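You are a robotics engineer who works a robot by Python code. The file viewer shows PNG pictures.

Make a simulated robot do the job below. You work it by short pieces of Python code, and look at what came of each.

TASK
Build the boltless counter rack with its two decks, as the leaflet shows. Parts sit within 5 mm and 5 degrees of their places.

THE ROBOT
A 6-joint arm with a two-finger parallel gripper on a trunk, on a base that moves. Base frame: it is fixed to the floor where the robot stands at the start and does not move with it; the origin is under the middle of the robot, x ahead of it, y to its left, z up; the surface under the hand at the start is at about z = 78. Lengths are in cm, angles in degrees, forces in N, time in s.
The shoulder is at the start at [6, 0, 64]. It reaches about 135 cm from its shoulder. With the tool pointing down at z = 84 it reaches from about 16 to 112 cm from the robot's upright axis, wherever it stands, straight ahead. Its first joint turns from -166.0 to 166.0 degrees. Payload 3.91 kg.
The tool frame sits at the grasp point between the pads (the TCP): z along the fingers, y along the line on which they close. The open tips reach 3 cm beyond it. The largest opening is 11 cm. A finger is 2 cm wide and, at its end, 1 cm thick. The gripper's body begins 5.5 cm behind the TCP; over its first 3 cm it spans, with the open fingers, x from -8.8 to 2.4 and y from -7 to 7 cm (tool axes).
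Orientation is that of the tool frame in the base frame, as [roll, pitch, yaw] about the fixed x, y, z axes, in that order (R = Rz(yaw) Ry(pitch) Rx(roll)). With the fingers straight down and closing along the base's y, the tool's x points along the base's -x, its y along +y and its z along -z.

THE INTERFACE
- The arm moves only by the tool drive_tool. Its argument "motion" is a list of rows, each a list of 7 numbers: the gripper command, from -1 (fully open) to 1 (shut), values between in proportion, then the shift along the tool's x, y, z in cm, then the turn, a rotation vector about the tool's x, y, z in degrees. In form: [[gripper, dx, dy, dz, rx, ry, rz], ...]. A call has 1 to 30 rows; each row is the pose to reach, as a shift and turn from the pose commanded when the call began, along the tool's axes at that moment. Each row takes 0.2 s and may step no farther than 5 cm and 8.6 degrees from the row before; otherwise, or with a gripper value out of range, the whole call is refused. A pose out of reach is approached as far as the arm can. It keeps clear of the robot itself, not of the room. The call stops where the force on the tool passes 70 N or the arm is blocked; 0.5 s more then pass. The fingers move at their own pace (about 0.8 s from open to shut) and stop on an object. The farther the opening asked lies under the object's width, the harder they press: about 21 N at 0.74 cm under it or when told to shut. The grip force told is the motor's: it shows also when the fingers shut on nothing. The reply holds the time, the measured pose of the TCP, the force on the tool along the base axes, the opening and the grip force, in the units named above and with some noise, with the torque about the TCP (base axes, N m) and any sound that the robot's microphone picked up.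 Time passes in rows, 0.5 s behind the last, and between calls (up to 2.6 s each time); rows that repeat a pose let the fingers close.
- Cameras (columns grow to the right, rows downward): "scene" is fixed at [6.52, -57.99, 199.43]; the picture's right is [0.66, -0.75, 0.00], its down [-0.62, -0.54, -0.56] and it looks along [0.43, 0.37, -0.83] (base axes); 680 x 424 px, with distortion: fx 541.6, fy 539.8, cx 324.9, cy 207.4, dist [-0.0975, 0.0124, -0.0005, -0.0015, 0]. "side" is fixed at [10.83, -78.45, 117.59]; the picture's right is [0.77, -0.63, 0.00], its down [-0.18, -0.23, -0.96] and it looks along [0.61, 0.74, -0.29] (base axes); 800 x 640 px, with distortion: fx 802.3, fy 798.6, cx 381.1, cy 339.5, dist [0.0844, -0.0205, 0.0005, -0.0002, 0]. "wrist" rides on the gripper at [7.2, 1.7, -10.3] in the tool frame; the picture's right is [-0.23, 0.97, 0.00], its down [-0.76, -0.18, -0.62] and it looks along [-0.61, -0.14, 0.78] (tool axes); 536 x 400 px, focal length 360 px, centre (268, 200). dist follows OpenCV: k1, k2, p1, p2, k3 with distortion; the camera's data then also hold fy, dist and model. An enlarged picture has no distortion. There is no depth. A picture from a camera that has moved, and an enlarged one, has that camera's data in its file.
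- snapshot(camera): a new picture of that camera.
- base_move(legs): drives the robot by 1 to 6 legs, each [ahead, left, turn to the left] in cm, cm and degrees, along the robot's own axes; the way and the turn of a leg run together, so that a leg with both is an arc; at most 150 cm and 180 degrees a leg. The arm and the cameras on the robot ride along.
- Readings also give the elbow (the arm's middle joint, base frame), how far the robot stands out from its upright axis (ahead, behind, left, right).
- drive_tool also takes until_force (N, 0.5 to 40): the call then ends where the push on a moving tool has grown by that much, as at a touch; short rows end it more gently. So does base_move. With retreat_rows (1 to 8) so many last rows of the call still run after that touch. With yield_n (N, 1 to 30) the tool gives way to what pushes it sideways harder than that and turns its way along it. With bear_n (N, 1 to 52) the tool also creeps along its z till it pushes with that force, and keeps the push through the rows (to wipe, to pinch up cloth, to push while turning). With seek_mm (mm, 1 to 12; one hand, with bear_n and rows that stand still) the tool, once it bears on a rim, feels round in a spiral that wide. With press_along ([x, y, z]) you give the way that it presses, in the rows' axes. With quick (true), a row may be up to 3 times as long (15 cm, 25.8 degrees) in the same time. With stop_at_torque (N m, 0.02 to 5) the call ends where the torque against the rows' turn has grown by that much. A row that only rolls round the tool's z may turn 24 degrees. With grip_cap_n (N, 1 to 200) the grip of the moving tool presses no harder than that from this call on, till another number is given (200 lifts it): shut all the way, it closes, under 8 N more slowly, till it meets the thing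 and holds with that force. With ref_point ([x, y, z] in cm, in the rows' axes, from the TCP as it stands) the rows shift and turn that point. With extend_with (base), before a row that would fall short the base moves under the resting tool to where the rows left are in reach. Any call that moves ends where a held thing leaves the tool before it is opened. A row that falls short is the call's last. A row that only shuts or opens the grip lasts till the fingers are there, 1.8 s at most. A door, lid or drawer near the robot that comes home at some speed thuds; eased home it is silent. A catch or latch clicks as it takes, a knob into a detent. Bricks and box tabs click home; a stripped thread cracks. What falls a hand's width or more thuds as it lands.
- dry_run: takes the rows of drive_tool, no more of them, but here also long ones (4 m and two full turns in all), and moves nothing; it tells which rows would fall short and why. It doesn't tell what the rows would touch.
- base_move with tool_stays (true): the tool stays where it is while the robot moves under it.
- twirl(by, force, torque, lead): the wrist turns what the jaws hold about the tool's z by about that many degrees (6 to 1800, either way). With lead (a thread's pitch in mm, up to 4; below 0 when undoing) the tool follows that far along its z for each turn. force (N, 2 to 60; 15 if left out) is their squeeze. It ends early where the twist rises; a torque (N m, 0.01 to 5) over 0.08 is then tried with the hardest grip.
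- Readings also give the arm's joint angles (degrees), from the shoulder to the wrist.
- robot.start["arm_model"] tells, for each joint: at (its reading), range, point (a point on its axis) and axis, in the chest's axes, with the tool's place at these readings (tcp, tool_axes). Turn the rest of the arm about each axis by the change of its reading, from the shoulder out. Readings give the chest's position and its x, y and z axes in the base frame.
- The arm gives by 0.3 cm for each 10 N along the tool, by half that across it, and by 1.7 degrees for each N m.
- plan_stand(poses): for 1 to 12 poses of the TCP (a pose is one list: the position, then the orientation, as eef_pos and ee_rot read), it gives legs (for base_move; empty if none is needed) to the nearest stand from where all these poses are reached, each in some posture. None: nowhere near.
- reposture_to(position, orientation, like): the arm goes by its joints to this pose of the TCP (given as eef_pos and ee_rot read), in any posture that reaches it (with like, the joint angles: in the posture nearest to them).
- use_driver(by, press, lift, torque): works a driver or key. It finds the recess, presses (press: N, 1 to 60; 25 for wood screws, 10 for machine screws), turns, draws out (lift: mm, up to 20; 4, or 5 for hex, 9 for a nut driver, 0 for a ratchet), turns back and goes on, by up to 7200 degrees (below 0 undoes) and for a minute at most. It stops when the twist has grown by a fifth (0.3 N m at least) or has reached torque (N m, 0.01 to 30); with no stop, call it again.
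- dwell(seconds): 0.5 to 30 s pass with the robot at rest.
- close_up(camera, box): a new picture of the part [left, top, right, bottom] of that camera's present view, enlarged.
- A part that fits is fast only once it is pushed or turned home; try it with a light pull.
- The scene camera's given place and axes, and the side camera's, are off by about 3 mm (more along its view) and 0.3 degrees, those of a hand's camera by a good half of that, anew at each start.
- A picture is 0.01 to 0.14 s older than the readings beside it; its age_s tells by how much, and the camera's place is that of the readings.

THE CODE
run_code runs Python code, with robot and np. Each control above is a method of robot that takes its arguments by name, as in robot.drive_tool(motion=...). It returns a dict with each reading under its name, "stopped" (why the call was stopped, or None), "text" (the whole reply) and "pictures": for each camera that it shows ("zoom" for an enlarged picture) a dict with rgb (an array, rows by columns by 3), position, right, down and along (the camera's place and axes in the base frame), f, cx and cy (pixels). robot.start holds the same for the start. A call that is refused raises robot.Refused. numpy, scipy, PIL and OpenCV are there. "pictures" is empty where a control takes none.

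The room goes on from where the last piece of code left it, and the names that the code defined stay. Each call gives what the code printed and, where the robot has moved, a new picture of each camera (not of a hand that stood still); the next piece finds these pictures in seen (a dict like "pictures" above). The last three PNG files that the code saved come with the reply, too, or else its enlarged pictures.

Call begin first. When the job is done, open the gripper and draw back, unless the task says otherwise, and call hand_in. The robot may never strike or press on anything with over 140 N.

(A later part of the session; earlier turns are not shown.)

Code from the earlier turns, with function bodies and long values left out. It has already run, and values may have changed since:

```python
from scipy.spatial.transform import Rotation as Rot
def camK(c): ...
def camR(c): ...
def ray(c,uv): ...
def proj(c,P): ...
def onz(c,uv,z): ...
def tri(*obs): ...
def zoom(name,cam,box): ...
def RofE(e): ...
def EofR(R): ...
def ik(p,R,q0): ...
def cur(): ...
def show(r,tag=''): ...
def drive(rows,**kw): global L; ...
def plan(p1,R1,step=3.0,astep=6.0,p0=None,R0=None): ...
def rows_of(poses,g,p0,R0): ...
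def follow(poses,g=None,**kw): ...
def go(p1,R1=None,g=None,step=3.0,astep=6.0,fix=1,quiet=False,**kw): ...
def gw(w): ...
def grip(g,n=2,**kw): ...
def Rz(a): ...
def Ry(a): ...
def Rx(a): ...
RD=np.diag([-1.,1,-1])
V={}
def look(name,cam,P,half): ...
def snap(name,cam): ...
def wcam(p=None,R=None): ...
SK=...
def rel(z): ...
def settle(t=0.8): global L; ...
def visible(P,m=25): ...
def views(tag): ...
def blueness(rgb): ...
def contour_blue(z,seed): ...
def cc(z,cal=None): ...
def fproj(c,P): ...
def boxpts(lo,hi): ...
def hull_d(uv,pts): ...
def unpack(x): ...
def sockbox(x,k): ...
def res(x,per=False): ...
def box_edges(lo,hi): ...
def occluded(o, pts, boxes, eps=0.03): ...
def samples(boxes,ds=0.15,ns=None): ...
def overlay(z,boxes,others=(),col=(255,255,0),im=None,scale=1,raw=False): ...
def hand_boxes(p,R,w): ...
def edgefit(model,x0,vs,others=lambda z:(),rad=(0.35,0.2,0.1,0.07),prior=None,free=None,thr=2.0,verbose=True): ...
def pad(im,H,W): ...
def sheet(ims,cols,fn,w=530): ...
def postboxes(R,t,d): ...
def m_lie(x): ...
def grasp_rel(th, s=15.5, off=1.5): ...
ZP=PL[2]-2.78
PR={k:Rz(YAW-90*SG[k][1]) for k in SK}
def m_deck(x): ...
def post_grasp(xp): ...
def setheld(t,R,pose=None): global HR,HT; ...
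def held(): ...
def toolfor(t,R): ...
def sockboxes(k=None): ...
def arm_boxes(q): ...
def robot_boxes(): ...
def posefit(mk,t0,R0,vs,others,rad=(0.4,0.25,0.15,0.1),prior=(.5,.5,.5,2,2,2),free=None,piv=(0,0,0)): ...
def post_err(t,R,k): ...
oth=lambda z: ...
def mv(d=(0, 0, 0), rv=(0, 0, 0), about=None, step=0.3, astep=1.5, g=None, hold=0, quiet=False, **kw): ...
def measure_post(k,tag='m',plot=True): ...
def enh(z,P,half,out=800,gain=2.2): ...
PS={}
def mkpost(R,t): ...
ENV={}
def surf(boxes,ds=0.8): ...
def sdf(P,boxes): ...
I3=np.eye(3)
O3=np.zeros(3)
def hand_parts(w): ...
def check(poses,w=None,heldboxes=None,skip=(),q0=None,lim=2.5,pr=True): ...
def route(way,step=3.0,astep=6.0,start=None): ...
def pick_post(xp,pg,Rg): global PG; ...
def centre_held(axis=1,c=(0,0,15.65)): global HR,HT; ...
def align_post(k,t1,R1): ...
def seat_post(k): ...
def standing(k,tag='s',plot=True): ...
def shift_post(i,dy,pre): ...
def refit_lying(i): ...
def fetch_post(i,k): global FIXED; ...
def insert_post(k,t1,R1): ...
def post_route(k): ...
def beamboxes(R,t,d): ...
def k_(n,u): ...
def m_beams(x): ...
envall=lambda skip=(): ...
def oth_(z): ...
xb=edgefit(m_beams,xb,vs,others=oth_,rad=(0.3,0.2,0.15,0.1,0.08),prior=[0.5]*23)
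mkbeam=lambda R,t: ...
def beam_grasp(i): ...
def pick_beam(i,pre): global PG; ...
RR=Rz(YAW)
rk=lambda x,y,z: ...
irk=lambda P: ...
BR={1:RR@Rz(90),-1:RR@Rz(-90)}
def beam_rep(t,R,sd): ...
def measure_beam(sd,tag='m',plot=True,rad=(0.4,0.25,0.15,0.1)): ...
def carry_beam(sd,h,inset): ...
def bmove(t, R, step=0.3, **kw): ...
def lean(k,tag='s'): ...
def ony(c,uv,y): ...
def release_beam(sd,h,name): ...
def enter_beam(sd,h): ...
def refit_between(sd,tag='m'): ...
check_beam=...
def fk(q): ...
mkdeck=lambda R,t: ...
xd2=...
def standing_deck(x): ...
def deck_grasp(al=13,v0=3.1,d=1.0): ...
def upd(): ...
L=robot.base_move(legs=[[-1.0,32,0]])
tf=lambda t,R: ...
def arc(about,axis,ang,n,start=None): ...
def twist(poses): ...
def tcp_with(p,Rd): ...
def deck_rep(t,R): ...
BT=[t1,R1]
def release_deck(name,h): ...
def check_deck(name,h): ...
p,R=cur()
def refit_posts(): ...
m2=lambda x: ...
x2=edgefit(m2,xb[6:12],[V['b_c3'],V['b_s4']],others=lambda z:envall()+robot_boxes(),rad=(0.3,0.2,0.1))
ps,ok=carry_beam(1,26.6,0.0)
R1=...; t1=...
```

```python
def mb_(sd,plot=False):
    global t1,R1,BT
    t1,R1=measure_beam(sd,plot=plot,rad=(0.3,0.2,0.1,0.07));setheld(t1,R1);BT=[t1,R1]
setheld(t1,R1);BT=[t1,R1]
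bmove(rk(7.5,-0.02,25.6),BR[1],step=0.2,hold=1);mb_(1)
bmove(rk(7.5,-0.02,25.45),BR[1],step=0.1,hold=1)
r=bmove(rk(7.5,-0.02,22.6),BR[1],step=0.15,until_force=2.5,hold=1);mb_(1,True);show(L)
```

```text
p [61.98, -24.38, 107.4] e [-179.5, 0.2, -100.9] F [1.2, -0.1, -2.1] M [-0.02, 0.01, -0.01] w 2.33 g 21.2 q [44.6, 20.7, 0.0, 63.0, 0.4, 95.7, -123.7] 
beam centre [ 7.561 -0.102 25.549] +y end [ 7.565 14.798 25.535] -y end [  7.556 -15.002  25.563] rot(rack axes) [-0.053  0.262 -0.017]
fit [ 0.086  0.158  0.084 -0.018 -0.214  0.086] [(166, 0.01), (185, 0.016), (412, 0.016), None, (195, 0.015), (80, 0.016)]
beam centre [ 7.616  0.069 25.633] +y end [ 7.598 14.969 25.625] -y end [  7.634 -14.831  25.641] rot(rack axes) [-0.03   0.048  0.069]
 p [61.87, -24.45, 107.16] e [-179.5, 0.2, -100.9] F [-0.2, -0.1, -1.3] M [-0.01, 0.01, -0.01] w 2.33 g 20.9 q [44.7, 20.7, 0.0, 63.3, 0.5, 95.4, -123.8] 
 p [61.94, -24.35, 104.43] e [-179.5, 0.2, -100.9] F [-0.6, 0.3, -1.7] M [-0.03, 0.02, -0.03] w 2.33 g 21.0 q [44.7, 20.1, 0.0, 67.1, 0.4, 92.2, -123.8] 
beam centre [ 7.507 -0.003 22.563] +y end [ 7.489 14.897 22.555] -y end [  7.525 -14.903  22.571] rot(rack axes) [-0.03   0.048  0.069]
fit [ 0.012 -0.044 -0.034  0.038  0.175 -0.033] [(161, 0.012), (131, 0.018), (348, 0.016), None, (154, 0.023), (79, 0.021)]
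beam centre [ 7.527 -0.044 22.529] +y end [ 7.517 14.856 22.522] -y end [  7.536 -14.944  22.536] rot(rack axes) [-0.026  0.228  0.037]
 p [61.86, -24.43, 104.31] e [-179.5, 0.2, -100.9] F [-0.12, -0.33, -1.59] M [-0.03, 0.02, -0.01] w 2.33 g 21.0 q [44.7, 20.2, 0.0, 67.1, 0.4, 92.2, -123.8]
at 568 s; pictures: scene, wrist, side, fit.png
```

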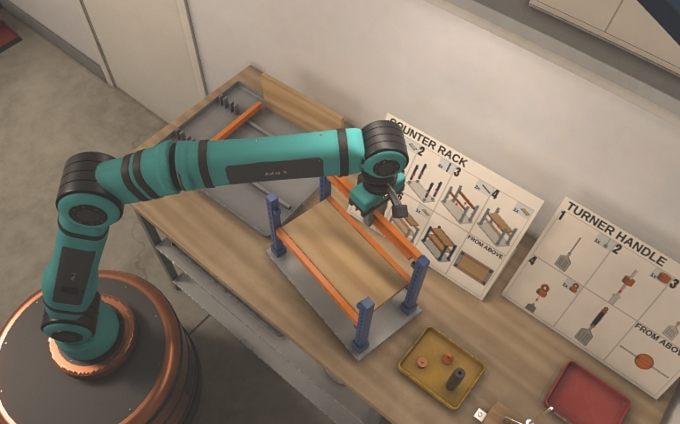

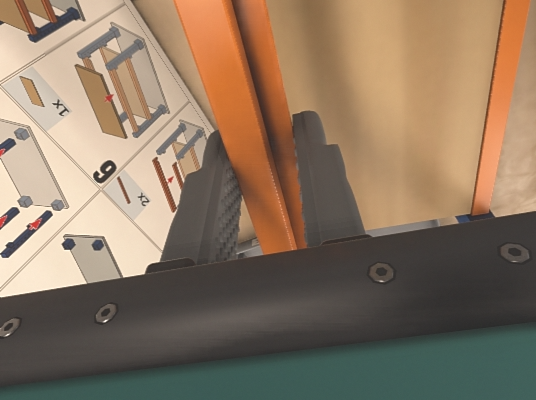

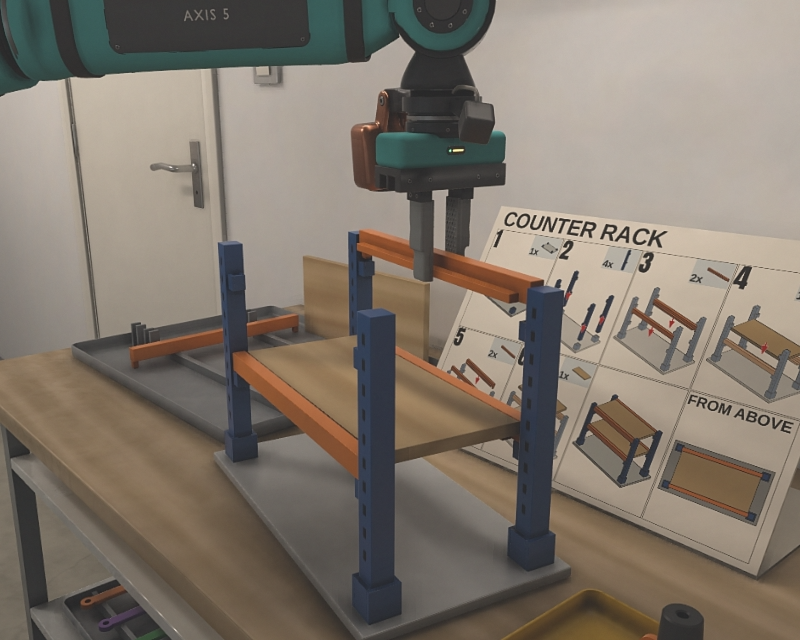

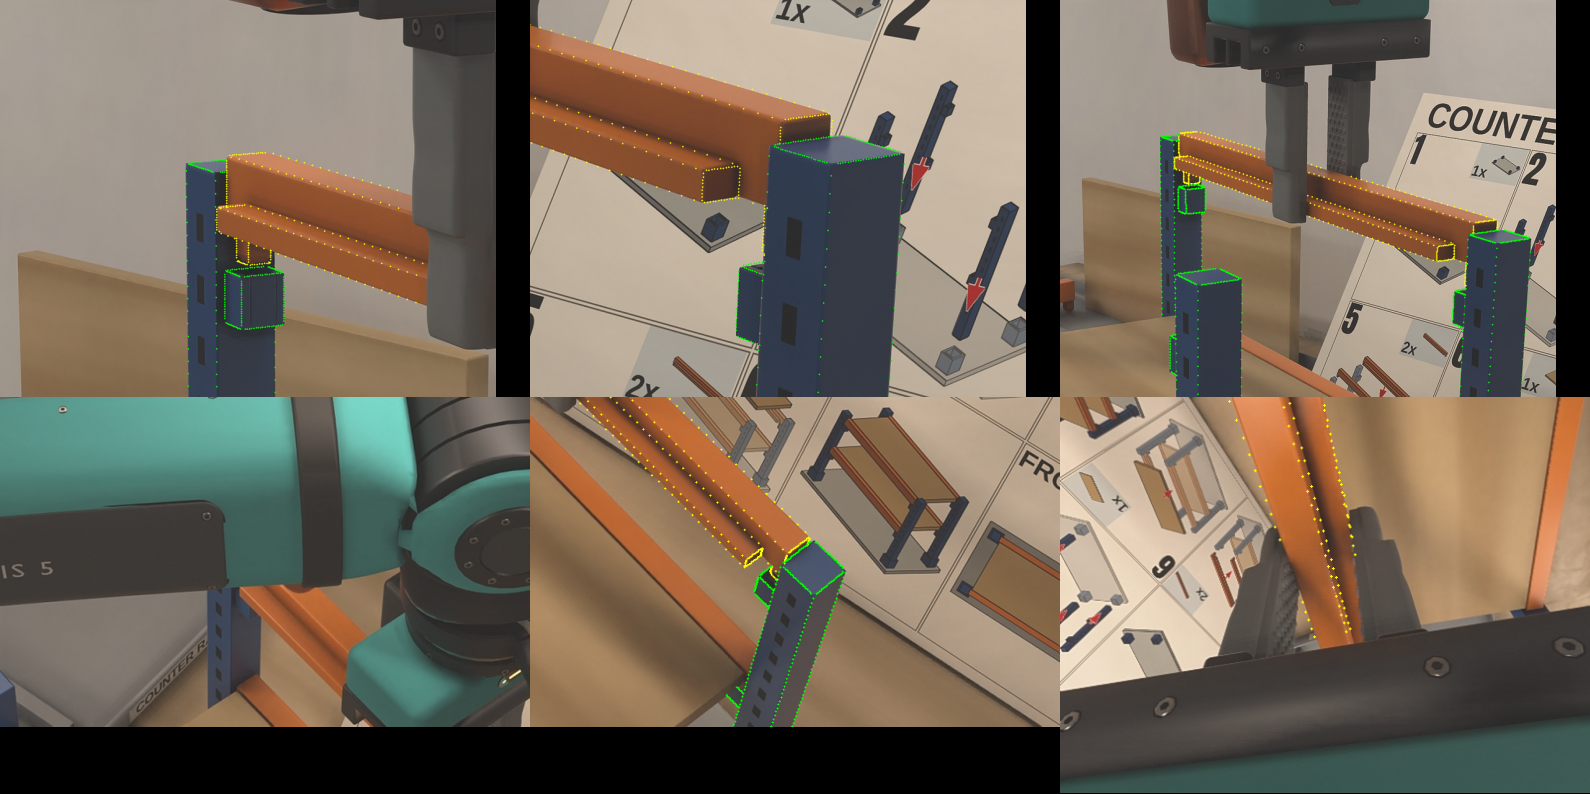

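```python
def finish_beam(sd,name):
    r=mv([0,0,-1.05],step=0.1,until_force=3);mb_(sd);show(L)
    e=[irk(t1+s*R1@[14.9,0,0])[2] for s in (1,-1)]
    if max(e)>21.85: print('not entered');return False
    r=mv([0,0,-1.0],step=0.1,until_force=9);mb_(sd,True)
    e=[irk(t1+s*R1@[14.9,0,0])[2] for s in (1,-1)]
    if max(e)>21.2: print('not home');return False
    release_beam(sd,21.0,name);return True
ok=finish_beam(1,'beam3')
```

```text
p [61.92, -24.38, 103.31] e [-179.5, 0.2, -100.9] F [1.5, -1.2, -1.3] M [-0.01, -0.01, 0.02] w 2.33 g 21.2 q [44.7, 20.0, 0.0, 68.5, 0.4, 91.0, -123.8] 
beam centre [ 7.576  0.016 21.529] +y end [ 7.567 14.916 21.522] -y end [  7.586 -14.884  21.536] rot(rack axes) [-0.026  0.228  0.037]
fit [ 0.019  0.066 -0.1    0.071  0.475 -0.058] [(125, 0.014), (106, 0.012), (286, 0.013), None, (153, 0.014), (80, 0.03)]
beam centre [ 7.583  0.084 21.429] +y end [ 7.588 14.984 21.417] -y end [  7.577 -14.816  21.441] rot(rack axes) [-0.045  0.707 -0.021]
 p [61.92, -24.38, 103.31] e [-179.5, 0.2, -100.9] F [-0.08, -0.01, -1.52] M [-0.05, 0.03, 0.02] w 2.33 g 20.9 q [44.7, 20.0, 0.0, 68.5, 0.4, 91.0, -123.8] 
 p [61.96, -24.36, 102.91] e [-179.6, 0.2, -100.9] F [-0.2, 0.2, -0.3] M [-0.15, 0.05, -0.03] w 2.33 g 20.7 q [44.7, 20.0, 0.0, 69.0, 0.4, 90.5, -123.8] STOP stopped in row 10: the force on the tool changed by as much as was asked; the commanded pose now lies on the row's line, as far along as the tool got
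beam centre [ 7.628  0.082 21.06 ] +y end [ 7.634 14.982 21.048] -y end [  7.623 -14.818  21.072] rot(rack axes) [-0.045  0.607 -0.022]
fit [-0.05  -0.01  -0.032  0.081 -0.183  0.04 ] [(139, 0.011), (101, 0.015), (297, 0.017), None, (140, 0.015), (77, 0.017)]
beam centre [ 7.581  0.063 21.028] +y end [ 7.577 14.963 21.046] -y end [  7.586 -14.837  21.011] rot(rack axes) [0.068 0.443 0.019]
 p [61.93, -24.38, 102.91] e [-179.3, 0.2, -100.9] F [-0.33, 0.25, 5.44] M [-0.11, 0.07, 0.01] w 2.33 g 21.3 q [44.7, 20.0, 0.0, 69.0, 0.6, 90.3, -123.9] 
 p [61.92, -24.39, 102.91] e [-179.4, 0.3, -100.9] F [-0.38, 0.39, 0.21] M [-0.14, 0.06, 0.0] w 2.33 g 20.6 q [44.7, 19.9, 0.0, 69.1, 0.6, 90.4, -123.9] 
grip p [61.96, -24.29, 102.75] e [-179.4, 0.3, -100.9] F [0.13, 0.03, -0.21] M [0.04, 0.03, 0.0] w 4.18 g 0.0 q [44.7, 20.0, 0.0, 69.0, 0.6, 90.4, -123.9] 
 p [61.93, -24.26, 105.77] e [-179.4, 0.3, -100.9] F [-0.7, -0.3, 0.1] M [-0.02, 0.01, 0.02] w 4.18 g 0.0 q [44.7, 20.4, 0.0, 65.2, 0.7, 93.8, -123.8] 
 p [61.75, -24.35, 113.04] e [-179.4, 0.3, -100.9] F [0.0, 0.2, -0.9] M [-0.03, -0.04, 0.01] w 4.18 g 0.1 q [44.8, 22.4, 0.0, 54.5, 0.7, 102.5, -123.8]
at 581 s; pictures: scene, wrist, side, fit.png
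```

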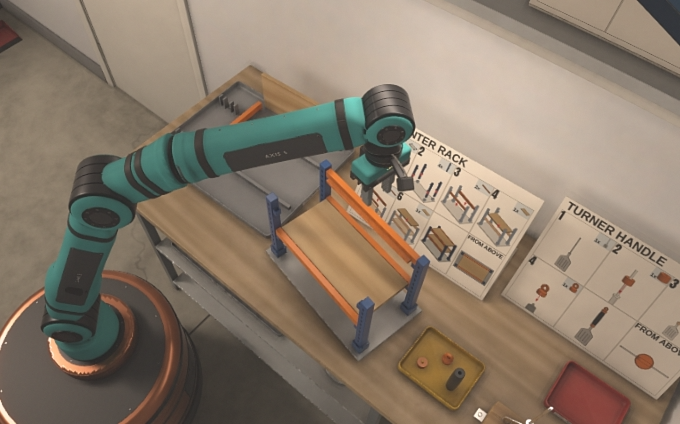

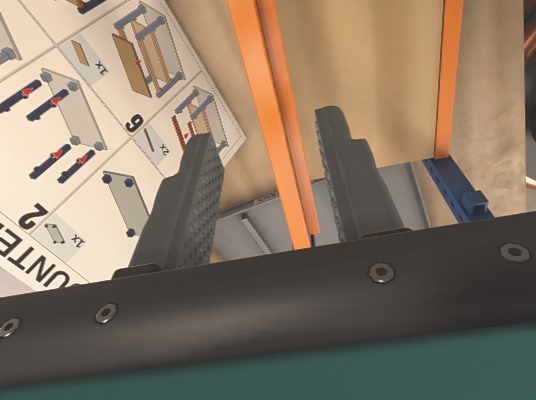

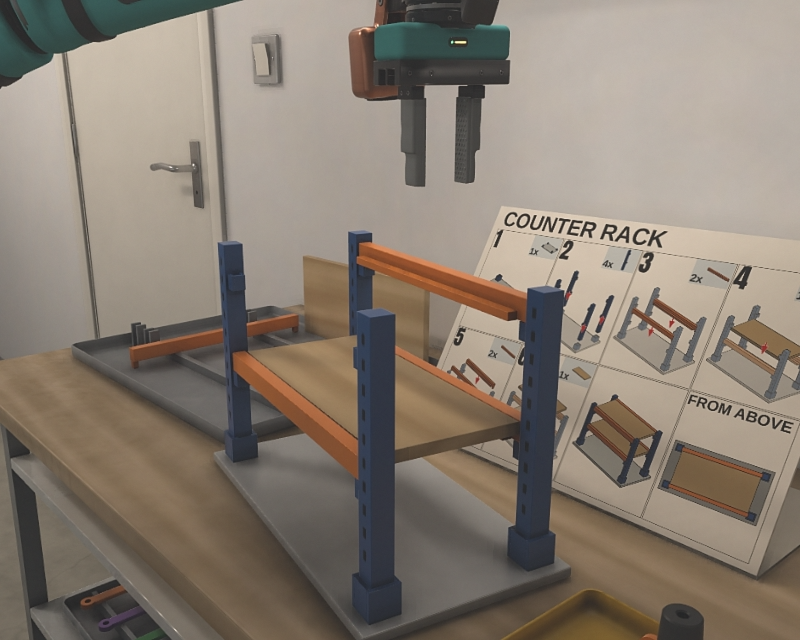

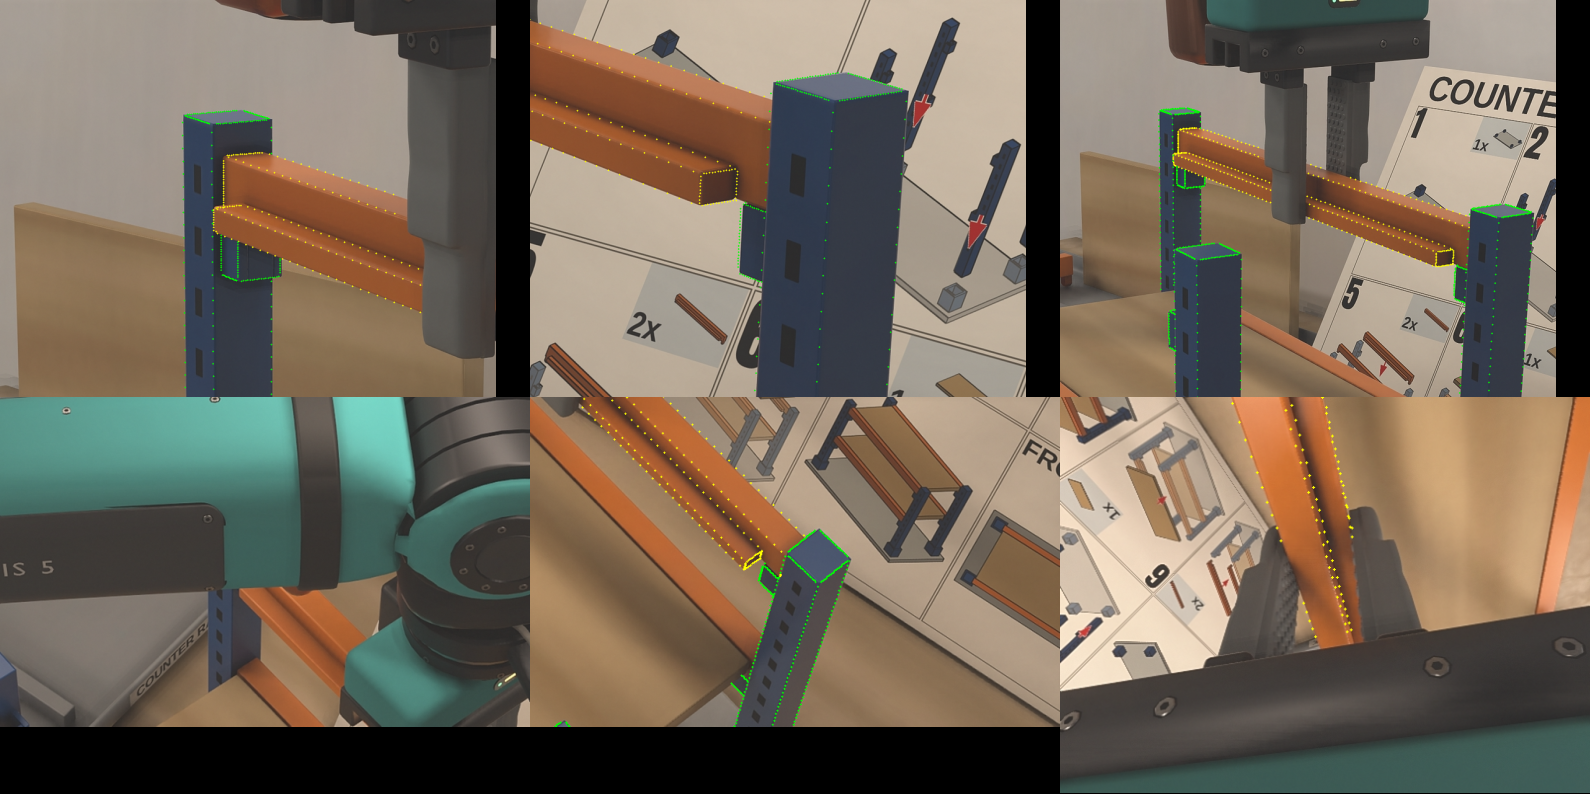

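```python
ok=pick_beam(3,[([66,15,115],Rz(20)@RD)])
if ok: ps,ok=carry_beam(-1,26.6,0.0)
if ok:
    follow(ps[:-2]);go(*ps[-1],step=1.0,fix=0)
    t1,R1=measure_beam(-1);setheld(t1,R1);BT=[t1,R1]
    bmove(rk(-7.5,-0.02,25.6),BR[-1],step=0.2,hold=1);mb_(-1,True)
```

```text
clear: {('fingers', 'lie3'): (1.71, 27)} | q min [  -3.    3.    0.   57.   -0.   69. -118.] max [ 43.  21.   0. 105.   1. 102.   0.] jump 6.7
clear: {('fingers', 'table'): (1.09, 0), ('fingers', 'lie3'): (0.45, 0)} | q min [ -3.   7.   0. 108.  -0.  64.   0.] max [ -3.   7.   0. 108.  -0.  64.   0.] jump 0
 p [68.07, 34.62, 85.96] e [-179.8, 0.1, -177.7] F [0.2, 0.7, 0.2] M [-0.02, 0.04, 0.01] w 3.25 g 0.1 q [-2.7, 5.4, 0.0, 106.2, -0.2, 68.1, 0.5] 
 p [68.15, 34.65, 82.39] e [179.8, 0.3, -177.7] F [0.1, 0.3, -0.2] M [-0.01, 0.03, -0.02] w 3.25 g 0.0 q [-2.7, 6.5, 0.0, 108.9, 0.1, 64.1, 0.4] 
grip p [68.16, 34.6, 82.36] e [179.8, 0.3, -177.7] F [-0.17, -0.01, 0.06] M [0.02, 0.06, 0.0] w 2.36 g 20.4 q [-2.7, 6.5, 0.0, 108.9, 0.1, 64.2, 0.3] 
 p [68.16, 34.6, 82.36] e [179.8, 0.3, -177.7] F [-0.26, -0.19, 0.43] M [0.04, -0.08, 0.01] w 2.36 g 20.8 q [-2.7, 6.5, 0.0, 108.9, 0.1, 64.1, 0.3] 
 p [68.11, 34.65, 86.26] e [179.8, 0.2, -177.7] F [0.2, -0.6, -1.3] M [-0.01, 0.03, -0.01] w 2.36 g 21.3 q [-2.7, 5.3, 0.0, 105.9, 0.1, 68.3, 0.4] 
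 p [68.11, 34.66, 86.27] e [179.8, 0.2, -177.7] F [-0.29, 0.36, -1.52] M [0.0, 0.02, 0.01] w 2.36 g 20.8 q [-2.7, 5.3, 0.0, 105.9, 0.1, 68.3, 0.4] 
clear: {('held', 'deck2'): (1.68, 1), ('held', 'postD'): (1.37, 29), ('held', 'postA'): (1.37, 29)} | q min [-3.  2.  0. 76. -0. 71. -4.] max [ 49.   8.   0. 103.   0.  96.  52.] jump 4.0
 p [48.95, -19.28, 108.44] e [-179.9, 0.6, 79.0] F [0.0, 0.0, -1.4] M [0.03, -0.02, -0.02] w 2.36 g 20.9 q [49.1, 7.4, 0.0, 80.0, -0.5, 92.0, 51.8] 
beam centre [-7.261  0.014 26.712] +y end [-7.213 14.914 26.608] -y end [ -7.309 -14.885  26.816] rot(rack axes) [-0.4    0.001 -0.184]
fit [0.073 0.033 0.024 0.271 1.104 0.165] [(124, 0.018), (165, 0.023), (295, 0.022), None, (134, 0.026), (78, 0.025)]
beam centre [-7.196  0.06  26.737] +y end [-7.193 14.96  26.648] -y end [ -7.199 -14.84   26.826] rot(rack axes) [-0.342  1.136 -0.015]
 p [48.42, -19.41, 107.25] e [179.1, 0.1, 79.0] F [0.1, -0.3, -2.2] M [0.05, 0.0, 0.06] w 2.36 g 21.4 q [49.7, 6.9, 0.0, 81.9, 0.5, 90.2, 51.3] 
beam centre [-7.659 -0.163 25.507] +y end [-7.658 14.737 25.573] -y end [ -7.661 -15.063  25.441] rot(rack axes) [ 0.255  0.234 -0.005]
fit [ 0.073  0.006  0.061 -0.143 -0.482 -0.052] [(120, 0.02), (163, 0.021), (287, 0.017), None, (110, 0.04), (81, 0.028)]
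beam centre [-7.589 -0.143 25.568] +y end [-7.574 14.757 25.622] -y end [ -7.604 -15.043  25.515] rot(rack axes) [ 0.205 -0.267 -0.056]
at 606 s; pictures: scene, wrist, side, fit.png
```

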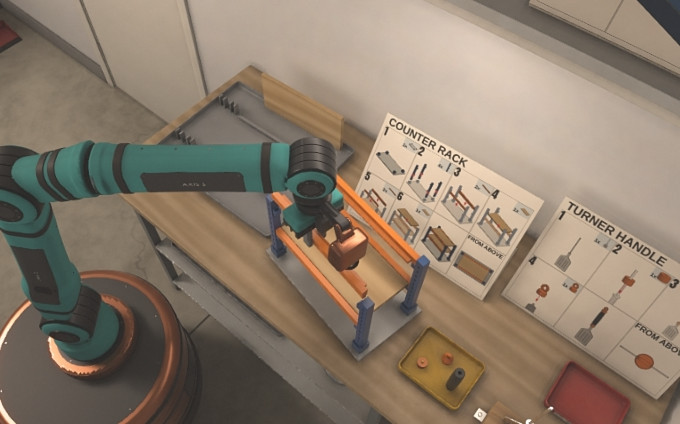

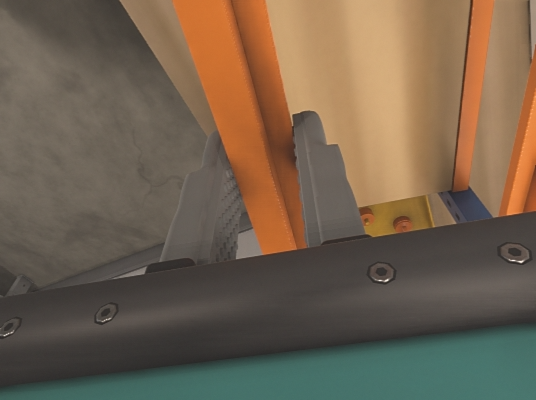

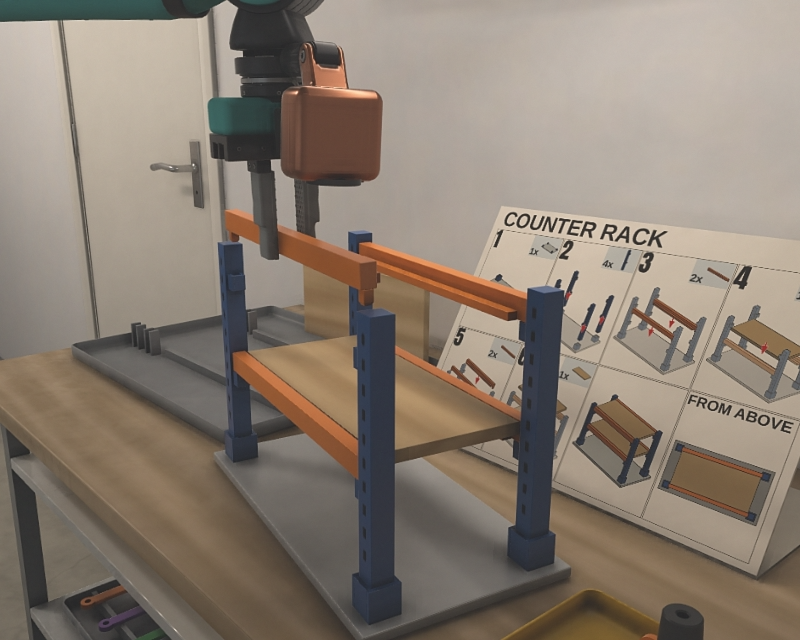

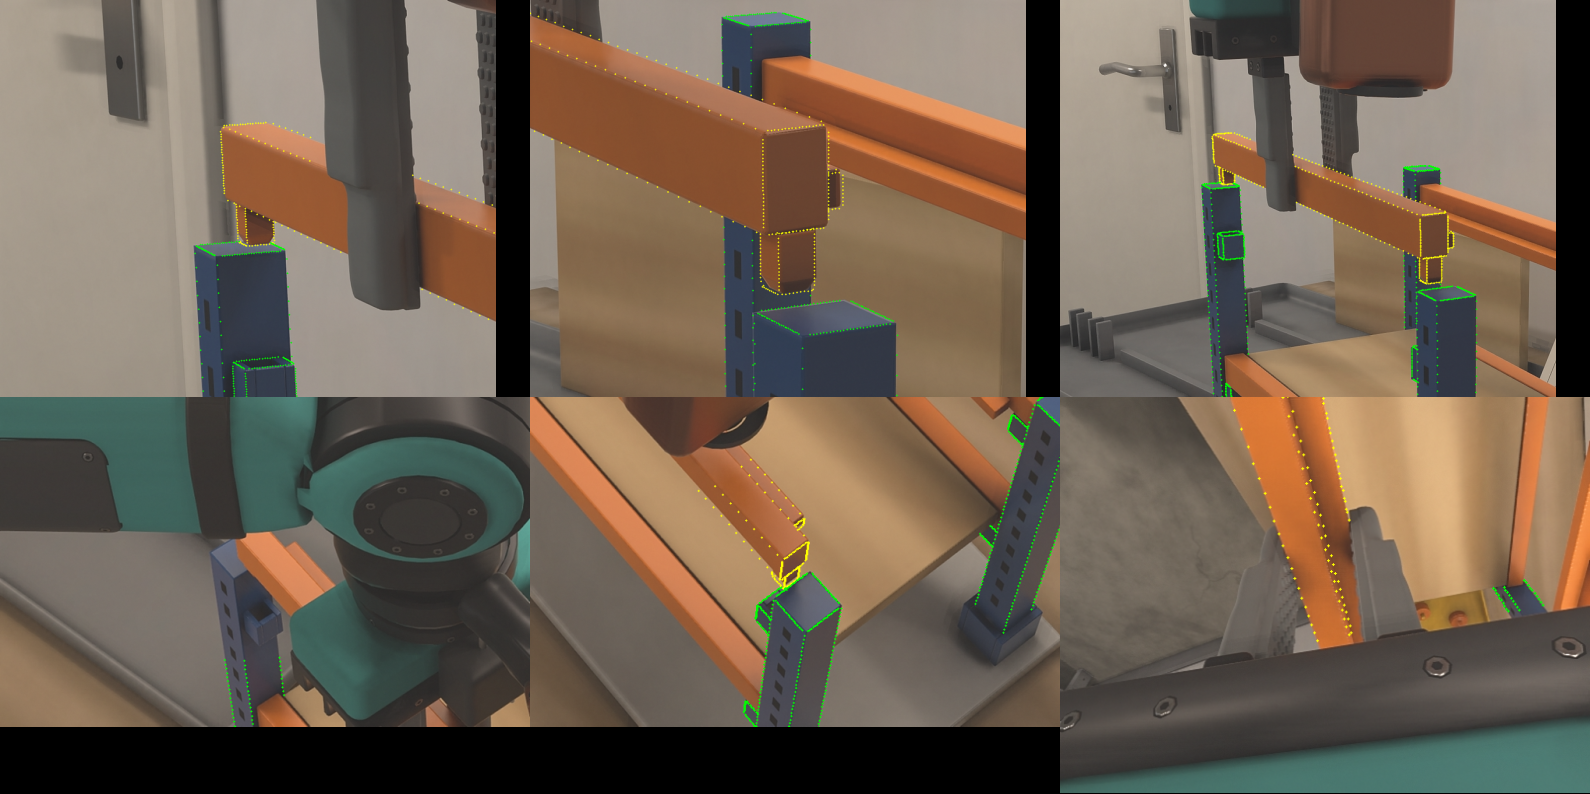

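```python
bmove(rk(-7.51,-0.04,25.45),Rot.from_rotvec(0.5*Rot.from_matrix(R1@BR[-1].T).as_rotvec()).as_matrix()@BR[-1],step=0.1,hold=1);mb_(-1)
r=bmove(rk(-7.51,-0.03,25.3),R1,step=0.1,until_force=2.5,hold=1)
r=bmove(rk(-7.51,-0.03,22.6),R1,step=0.15,until_force=2.5,hold=1);mb_(-1,True);show(L)
```

```text
p [48.47, -19.17, 107.14] e [179.1, 0.1, 79.0] F [-0.3, 0.1, -0.7] M [0.02, -0.03, 0.05] w 2.36 g 21.0 q [49.6, 6.9, 0.0, 82.1, 0.5, 90.1, 51.3] 
beam centre [-7.577  0.114 25.458] +y end [-7.562 15.013 25.512] -y end [ -7.592 -14.786  25.405] rot(rack axes) [ 0.205 -0.267 -0.056]
fit [ 0.042 -0.082  0.004 -0.009 -0.181  0.049] [(117, 0.017), (168, 0.022), (285, 0.017), None, (119, 0.031), (79, 0.036)]
beam centre [-7.521  0.04  25.462] +y end [-7.519 14.94  25.522] -y end [ -7.522 -14.859  25.402] rot(rack axes) [ 0.231 -0.446 -0.007]
 p [48.61, -19.23, 106.97] e [179.1, 0.1, 79.0] F [0.2, 0.2, -2.1] M [0.02, -0.04, -0.01] w 2.36 g 20.8 q [49.7, 6.9, 0.0, 82.2, 0.5, 89.9, 51.3] 
 p [48.62, -19.35, 104.16] e [179.1, 0.1, 79.0] F [-0.3, 0.1, -0.8] M [0.02, 0.02, 0.0] w 2.36 g 21.2 q [49.7, 6.8, 0.0, 85.2, 0.5, 87.1, 51.2] 
beam centre [-7.326 -0.126 22.492] +y end [-7.324 14.774 22.552] -y end [ -7.328 -15.026  22.432] rot(rack axes) [ 0.231 -0.446 -0.007]
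fit [-0.094  0.1    0.053  0.225  0.629  0.055] [(117, 0.02), (82, 0.025), (201, 0.018), None, (69, 0.017), (77, 0.017)]
beam centre [-7.437 -0.045 22.545] +y end [-7.449 14.854 22.632] -y end [ -7.425 -14.945  22.458] rot(rack axes) [0.335 0.214 0.047]
 p [48.63, -19.37, 104.17] e [179.1, 0.1, 79.0] F [0.0, 0.47, -1.14] M [0.03, -0.01, 0.01] w 2.36 g 21.1 q [49.7, 6.8, 0.0, 85.2, 0.5, 87.1, 51.2]
at 614 s; pictures: scene, wrist, side, fit.png
```

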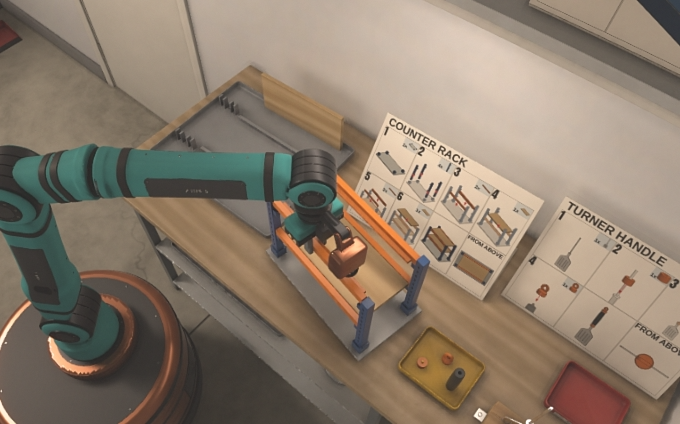

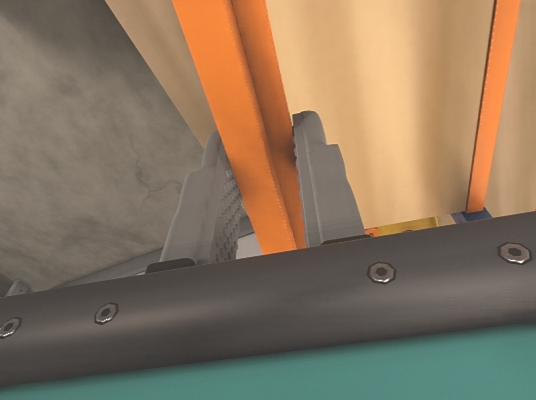

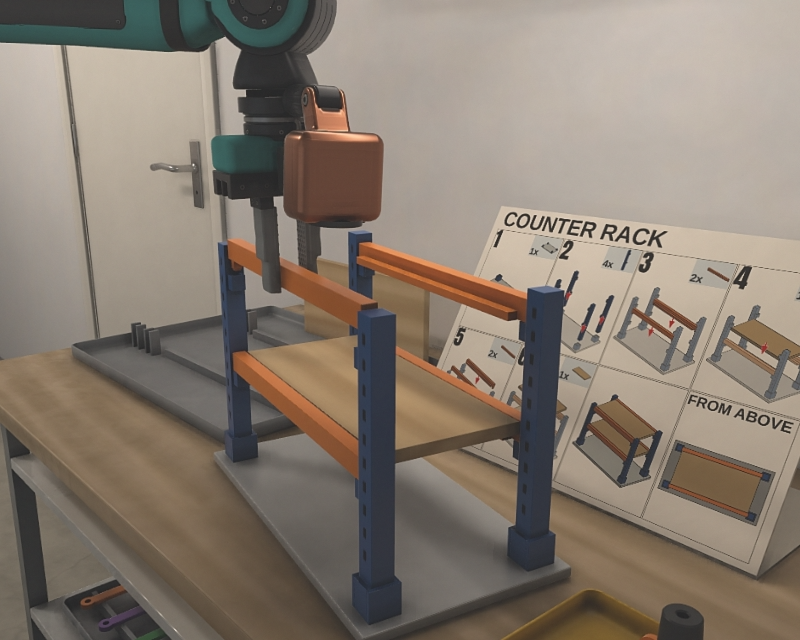

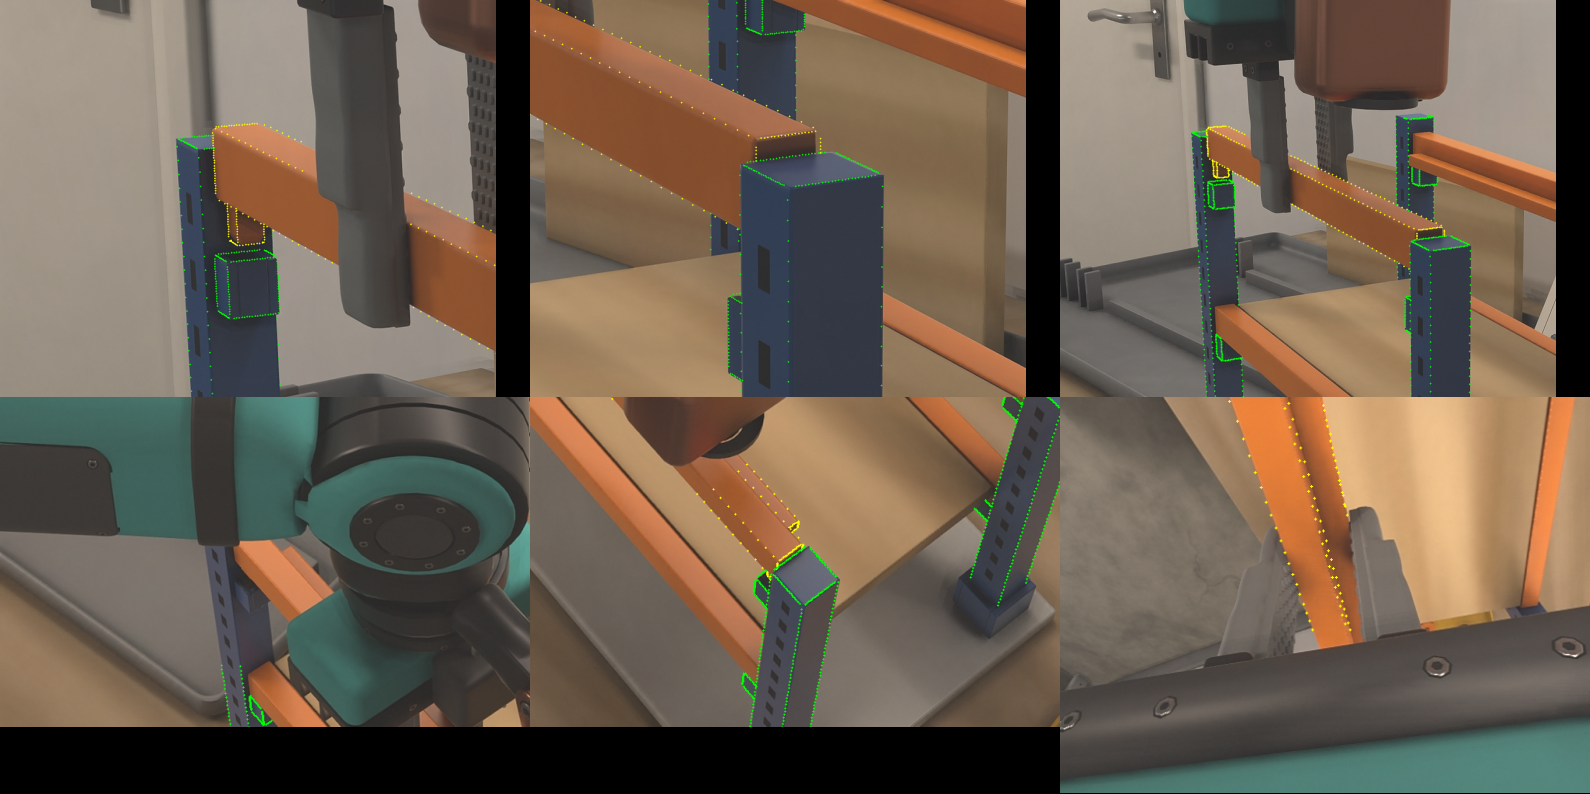

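```python
mv(RR@[-0.02,0.02,0],RR@[-0.25,0,0],about=t1,hold=1)
ok=finish_beam(-1,'beam4')
```

```text
p [48.64, -19.33, 104.17] e [179.2, 0.5, 79.4] F [-0.2, -0.3, -2.1] M [0.01, -0.03, -0.01] w 2.36 g 20.5 q [49.6, 6.7, 0.0, 85.3, 0.2, 86.9, 51.0] 
 p [48.63, -19.26, 103.19] e [179.2, 0.5, 79.2] F [0.2, 0.1, -1.6] M [0.0, 0.02, -0.02] w 2.36 g 20.9 q [49.5, 6.6, 0.0, 86.4, 0.2, 85.8, 51.1] 
beam centre [-7.455  0.058 21.562] +y end [-7.571 14.957 21.571] -y end [ -7.34  -14.842  21.552] rot(rack axes) [0.034 0.315 0.445]
fit [ 0.004 -0.046 -0.034 -0.377 -0.475 -0.103] [(94, 0.025), (66, 0.019), (160, 0.018), None, (56, 0.018), (79, 0.029)]
beam centre [-7.443  0.013 21.527] +y end [-7.531 14.913 21.463] -y end [ -7.354 -14.886  21.592] rot(rack axes) [-0.249 -0.221  0.341]
 p [48.63, -19.25, 103.18] e [179.2, 0.4, 79.4] F [-0.33, 0.03, -1.26] M [0.03, -0.02, -0.01] w 2.36 g 21.5 q [49.5, 6.6, 0.0, 86.5, 0.2, 85.8, 51.1] 
 p [48.48, -19.22, 102.81] e [179.2, 0.3, 79.4] F [0.1, -0.7, -0.5] M [0.26, -0.03, 0.0] w 2.36 g 20.7 q [49.6, 6.7, 0.0, 86.9, 0.2, 85.3, 51.0] STOP stopped in row 10: the force on the tool changed by as much as was asked; the commanded pose now lies on the row's line, as far along as the tool got
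beam centre [-7.607  0.027 21.155] +y end [-7.696 14.926 21.116] -y end [ -7.519 -14.873  21.194] rot(rack axes) [-0.149 -0.221  0.341]
fit [ 0.139 -0.053 -0.119  0.071 -0.074 -0.006] [(86, 0.028), (65, 0.018), (152, 0.017), None, (47, 0.012), (80, 0.02)]
beam centre [-7.461  0.    21.036] +y end [-7.548 14.9   21.019] -y end [ -7.374 -14.9    21.053] rot(rack axes) [-0.066 -0.281  0.335]
 p [48.44, -19.17, 102.8] e [179.2, 0.6, 79.3] F [-0.15, -0.71, 5.31] M [0.09, 0.08, -0.03] w 2.36 g 21.2 q [49.5, 6.6, 0.0, 87.0, 0.1, 85.3, 51.1] 
 p [48.48, -19.2, 102.8] e [179.1, 0.4, 79.4] F [-0.62, 0.12, 1.47] M [0.05, 0.04, -0.01] w 2.36 g 20.9 q [49.5, 6.7, 0.0, 87.0, 0.1, 85.3, 51.1] 
grip p [48.5, -19.19, 102.77] e [179.3, 0.4, 79.4] F [-0.18, -0.19, 0.22] M [0.0, 0.0, -0.03] w 4.23 g 0.1 q [49.5, 6.7, 0.0, 87.0, 0.1, 85.3, 51.1] 
 p [48.64, -19.16, 105.65] e [179.3, 0.4, 79.4] F [0.8, -0.6, 0.0] M [0.04, 0.0, 0.03] w 4.23 g 0.1 q [49.5, 6.8, 0.0, 83.8, 0.1, 88.5, 51.2] 
 p [48.63, -19.24, 113.0] e [179.3, 0.4, 79.4] F [-0.4, -0.6, -1.4] M [-0.01, 0.03, 0.01] w 4.23 g 0.1 q [49.5, 7.9, 0.0, 74.6, 0.1, 96.5, 51.1]
at 628 s; pictures: scene, wrist, side, fit.png
```

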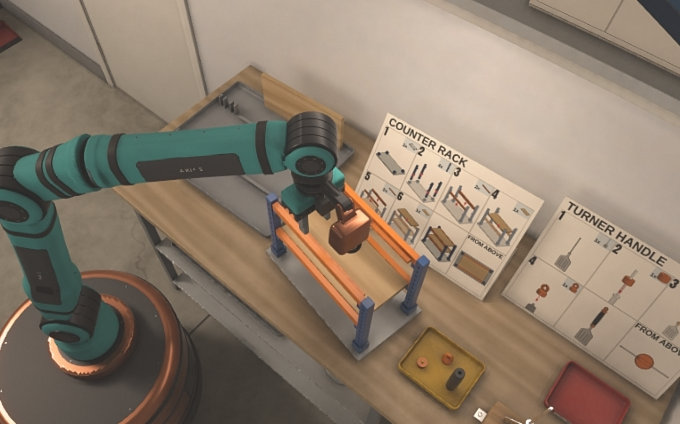

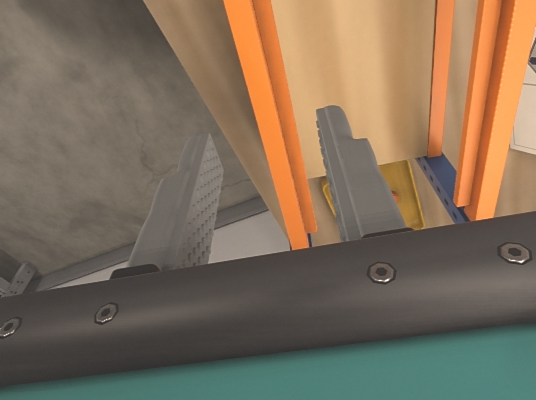

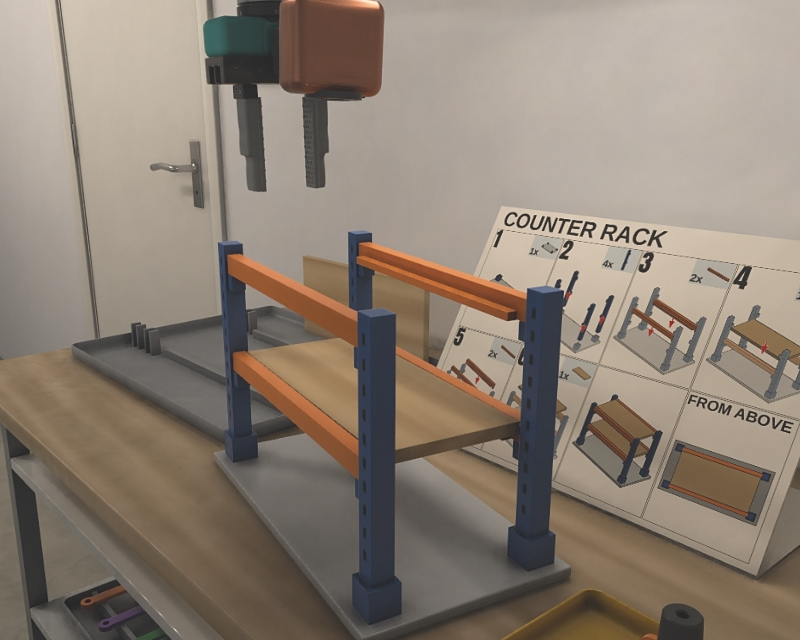

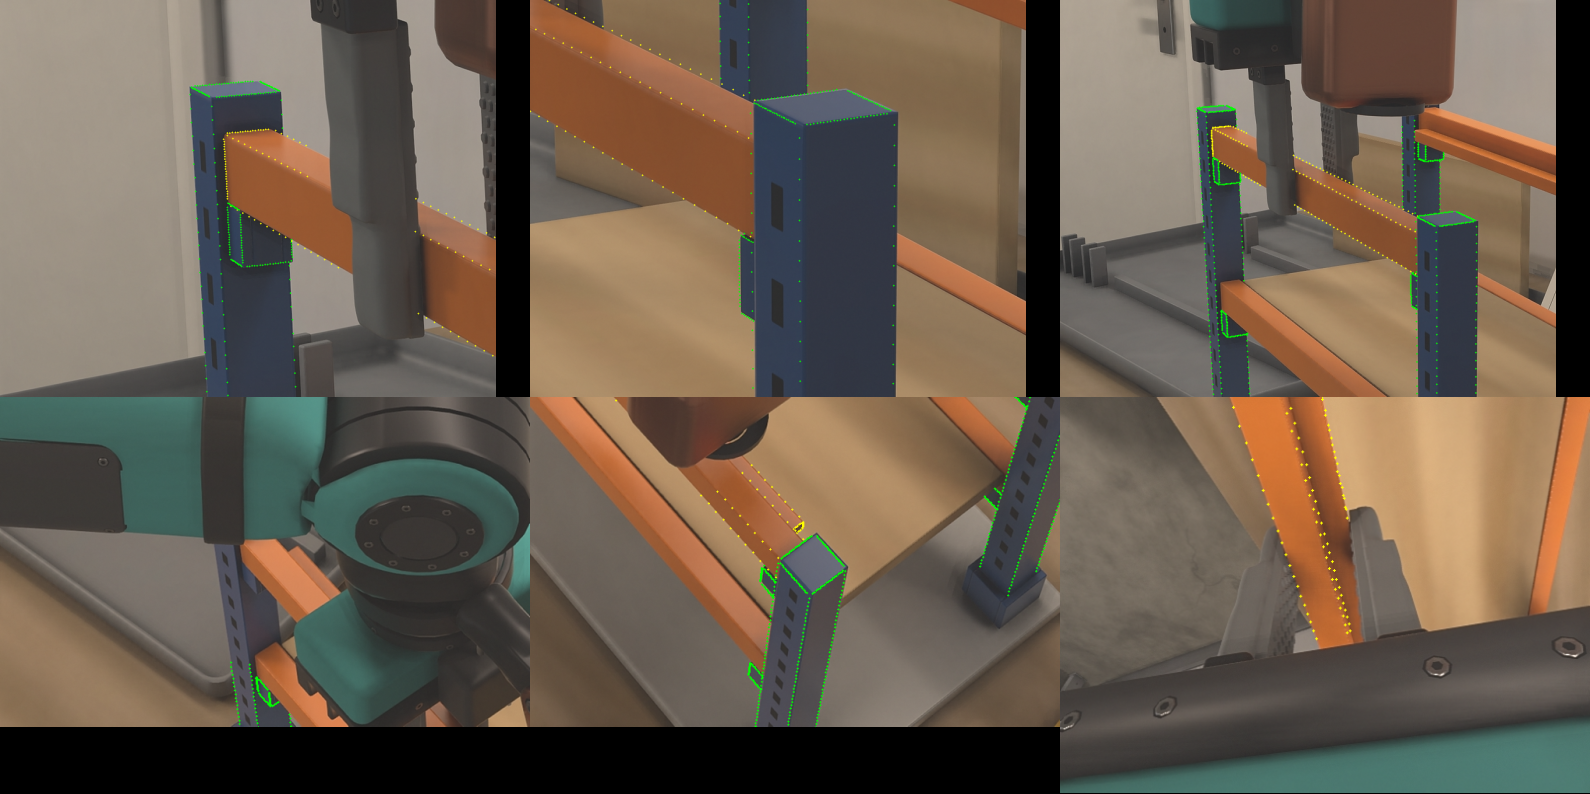

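```python
go([66,30,116],Rz(-88)@RD,fix=0);settle();upd()
sheet(check_beam('beam3',1,21.0)+check_beam('beam4',-1,21.0),3,'fit.png')
look('d5','side',[87.5,20,86],12);look('d6','scene',[87.5,20,86],14);look('d7','scene',[86.7,34,88],7)
xd2=edgefit(m_deck,xd2,[V['d%d'%i] for i in (5,6,7)],others=lambda z:envall(['deck2'])+robot_boxes(),rad=(0.3,0.2,0.1),free=[0,1,2,3,5])
ENV['wall']=[([96.3,-100,70],[110,100,200],I3,O3)]
ENV['leafback']=[([76,-52,78],[90,-8.5,92],I3,O3)]
tD,RDk=standing_deck(xd2);ENV['deck2']=mkdeck(RDk,tD)
for al,v0,d in [(11,3.0,0.9),(14,3.2,0.8),(16,3.2,0.8)]:
    dg,dR=deck_grasp(al,v0,d);pg,Rg=tf(tD,RDk);print('--',al)
    check(route([(pg-Rg[:,2]*5+[0,0,1],Rg),(pg,Rg)],step=1,start=(pg-Rg[:,2]*5+[0,0,8],Rg)),w=3.6,q0=[-15,25,0,90,-75,97,115],lim=4)
    check([tf(rk(0,0,h),RR) for h in (26,24,22.4)],w=1.2,heldboxes=mkdeck(dR.T,-dR.T@dg),q0=[18,10,0,105,-90,90,27],lim=2.5)
```

```text
p [66.09, 30.0, 115.93] e [179.7, 0.5, 91.7] F [-0.6, 0.8, 0.0] M [-0.04, 0.01, 0.02] w 4.23 g 0.0 q [1.4, 2.8, 0.0, 77.5, -0.4, 99.3, 86.8] 
fit [-0.017  0.027  0.02   0.196  1.252 -0.077] [(188, 0.012), (97, 0.015), (163, 0.018), (145, 0.018), (349, 0.012)]
beam centre [ 7.478  0.024 21.02 ] +y end [ 7.498 14.924 21.009] -y end [  7.458 -14.876  21.032] rot(rack axes) [-0.043  1.267 -0.077]
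fit [ 0.066  0.025 -0.034  0.094  0.328  0.294] [(128, 0.02), (58, 0.016), (126, 0.022), (66, 0.005), (190, 0.013)]
beam centre [-7.44   0.037 20.966] +y end [-7.517 14.937 20.974] -y end [ -7.364 -14.863  20.958] rot(rack axes) [0.031 0.34  0.294]
fit [87.963  5.478 91.855  2.657  1.198 29.346 13.381] [(210, 0.01), (369, 0.001), (177, 0.0)]
-- 11
clear: {('fingers', 'deck2'): (1.2, 12), ('cam', 'trayrim'): (-0.24, 12), ('cam', 'table'): (1.86, 12)} | q min [-19.  28.   0.  82. -74.  96. 113.] max [-16.  30.   0.  88. -73. 101. 120.] jump 0.9
clear: {('fingers', 'postB'): (1.74, 2), ('body', 'postB'): (1.77, 2), ('held', 'postB'): (0.3, 1), ('held', 'postC'): (0.37, 1), ('held', 'postD'): (0.35, 1), ('held', 'postA'): (0.28, 2), ('held', 'beam3'): (0.02, 2), ('held', 'beam4'): (-0.04, 2), ('fingers', 'beam3'): (1.69, 2)} | q min [ 19.  10.   0. 102. -89.  93.  22.] max [ 19.  11.   0. 105. -89.  93.  26.] jump 2.0
-- 14
clear: {('fingers', 'deck2'): (1.2, 12), ('cam', 'trayrim'): (0.55, 12), ('cam', 'table'): (2.65, 12), ('body', 'deck2'): (4.0, 12)} | q min [-19.  28.   0.  81. -72.  95. 112.] max [-16.  29.   0.  88. -71. 100. 119.] jump 0.9
clear: {('fingers', 'postB'): (1.37, 1), ('body', 'postB'): (1.69, 0), ('held', 'postB'): (0.3, 1), ('held', 'postC'): (0.37, 1), ('held', 'postD'): (0.35, 1), ('held', 'postA'): (0.28, 2), ('fingers', 'beam3'): (1.5, 2), ('held', 'beam3'): (0.02, 2), ('held', 'beam4'): (-0.04, 2)} | q min [ 19.  11.   0. 101. -88.  96.  22.] max [ 19.  12.   0. 103. -87.  96.  26.] jump 2.0
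-- 16
clear: {('fingers', 'deck2'): (1.2, 12), ('cam', 'trayrim'): (0.96, 12), ('cam', 'table'): (3.06, 12), ('body', 'deck2'): (3.88, 12)} | q min [-19.  27.   0.  80. -70.  94. 112.] max [-15.  29.   0.  87. -69. 100. 118.] jump 0.9
clear: {('fingers', 'postB'): (1.24, 2), ('body', 'postB'): (1.56, 0), ('held', 'postB'): (0.3, 1), ('held', 'postC'): (0.37, 1), ('held', 'postD'): (0.35, 1), ('held', 'postA'): (0.28, 2), ('fingers', 'beam3'): (1.5, 2), ('held', 'beam3'): (0.02, 2), ('held', 'beam4'): (-0.04, 2)} | q min [ 19.  11.   0. 100. -87.  97.  22.] max [ 19.  13.   0. 103. -87.  98.  25.] jump 2.0
at 632 s; pictures: scene, wrist, side, fit.png
```

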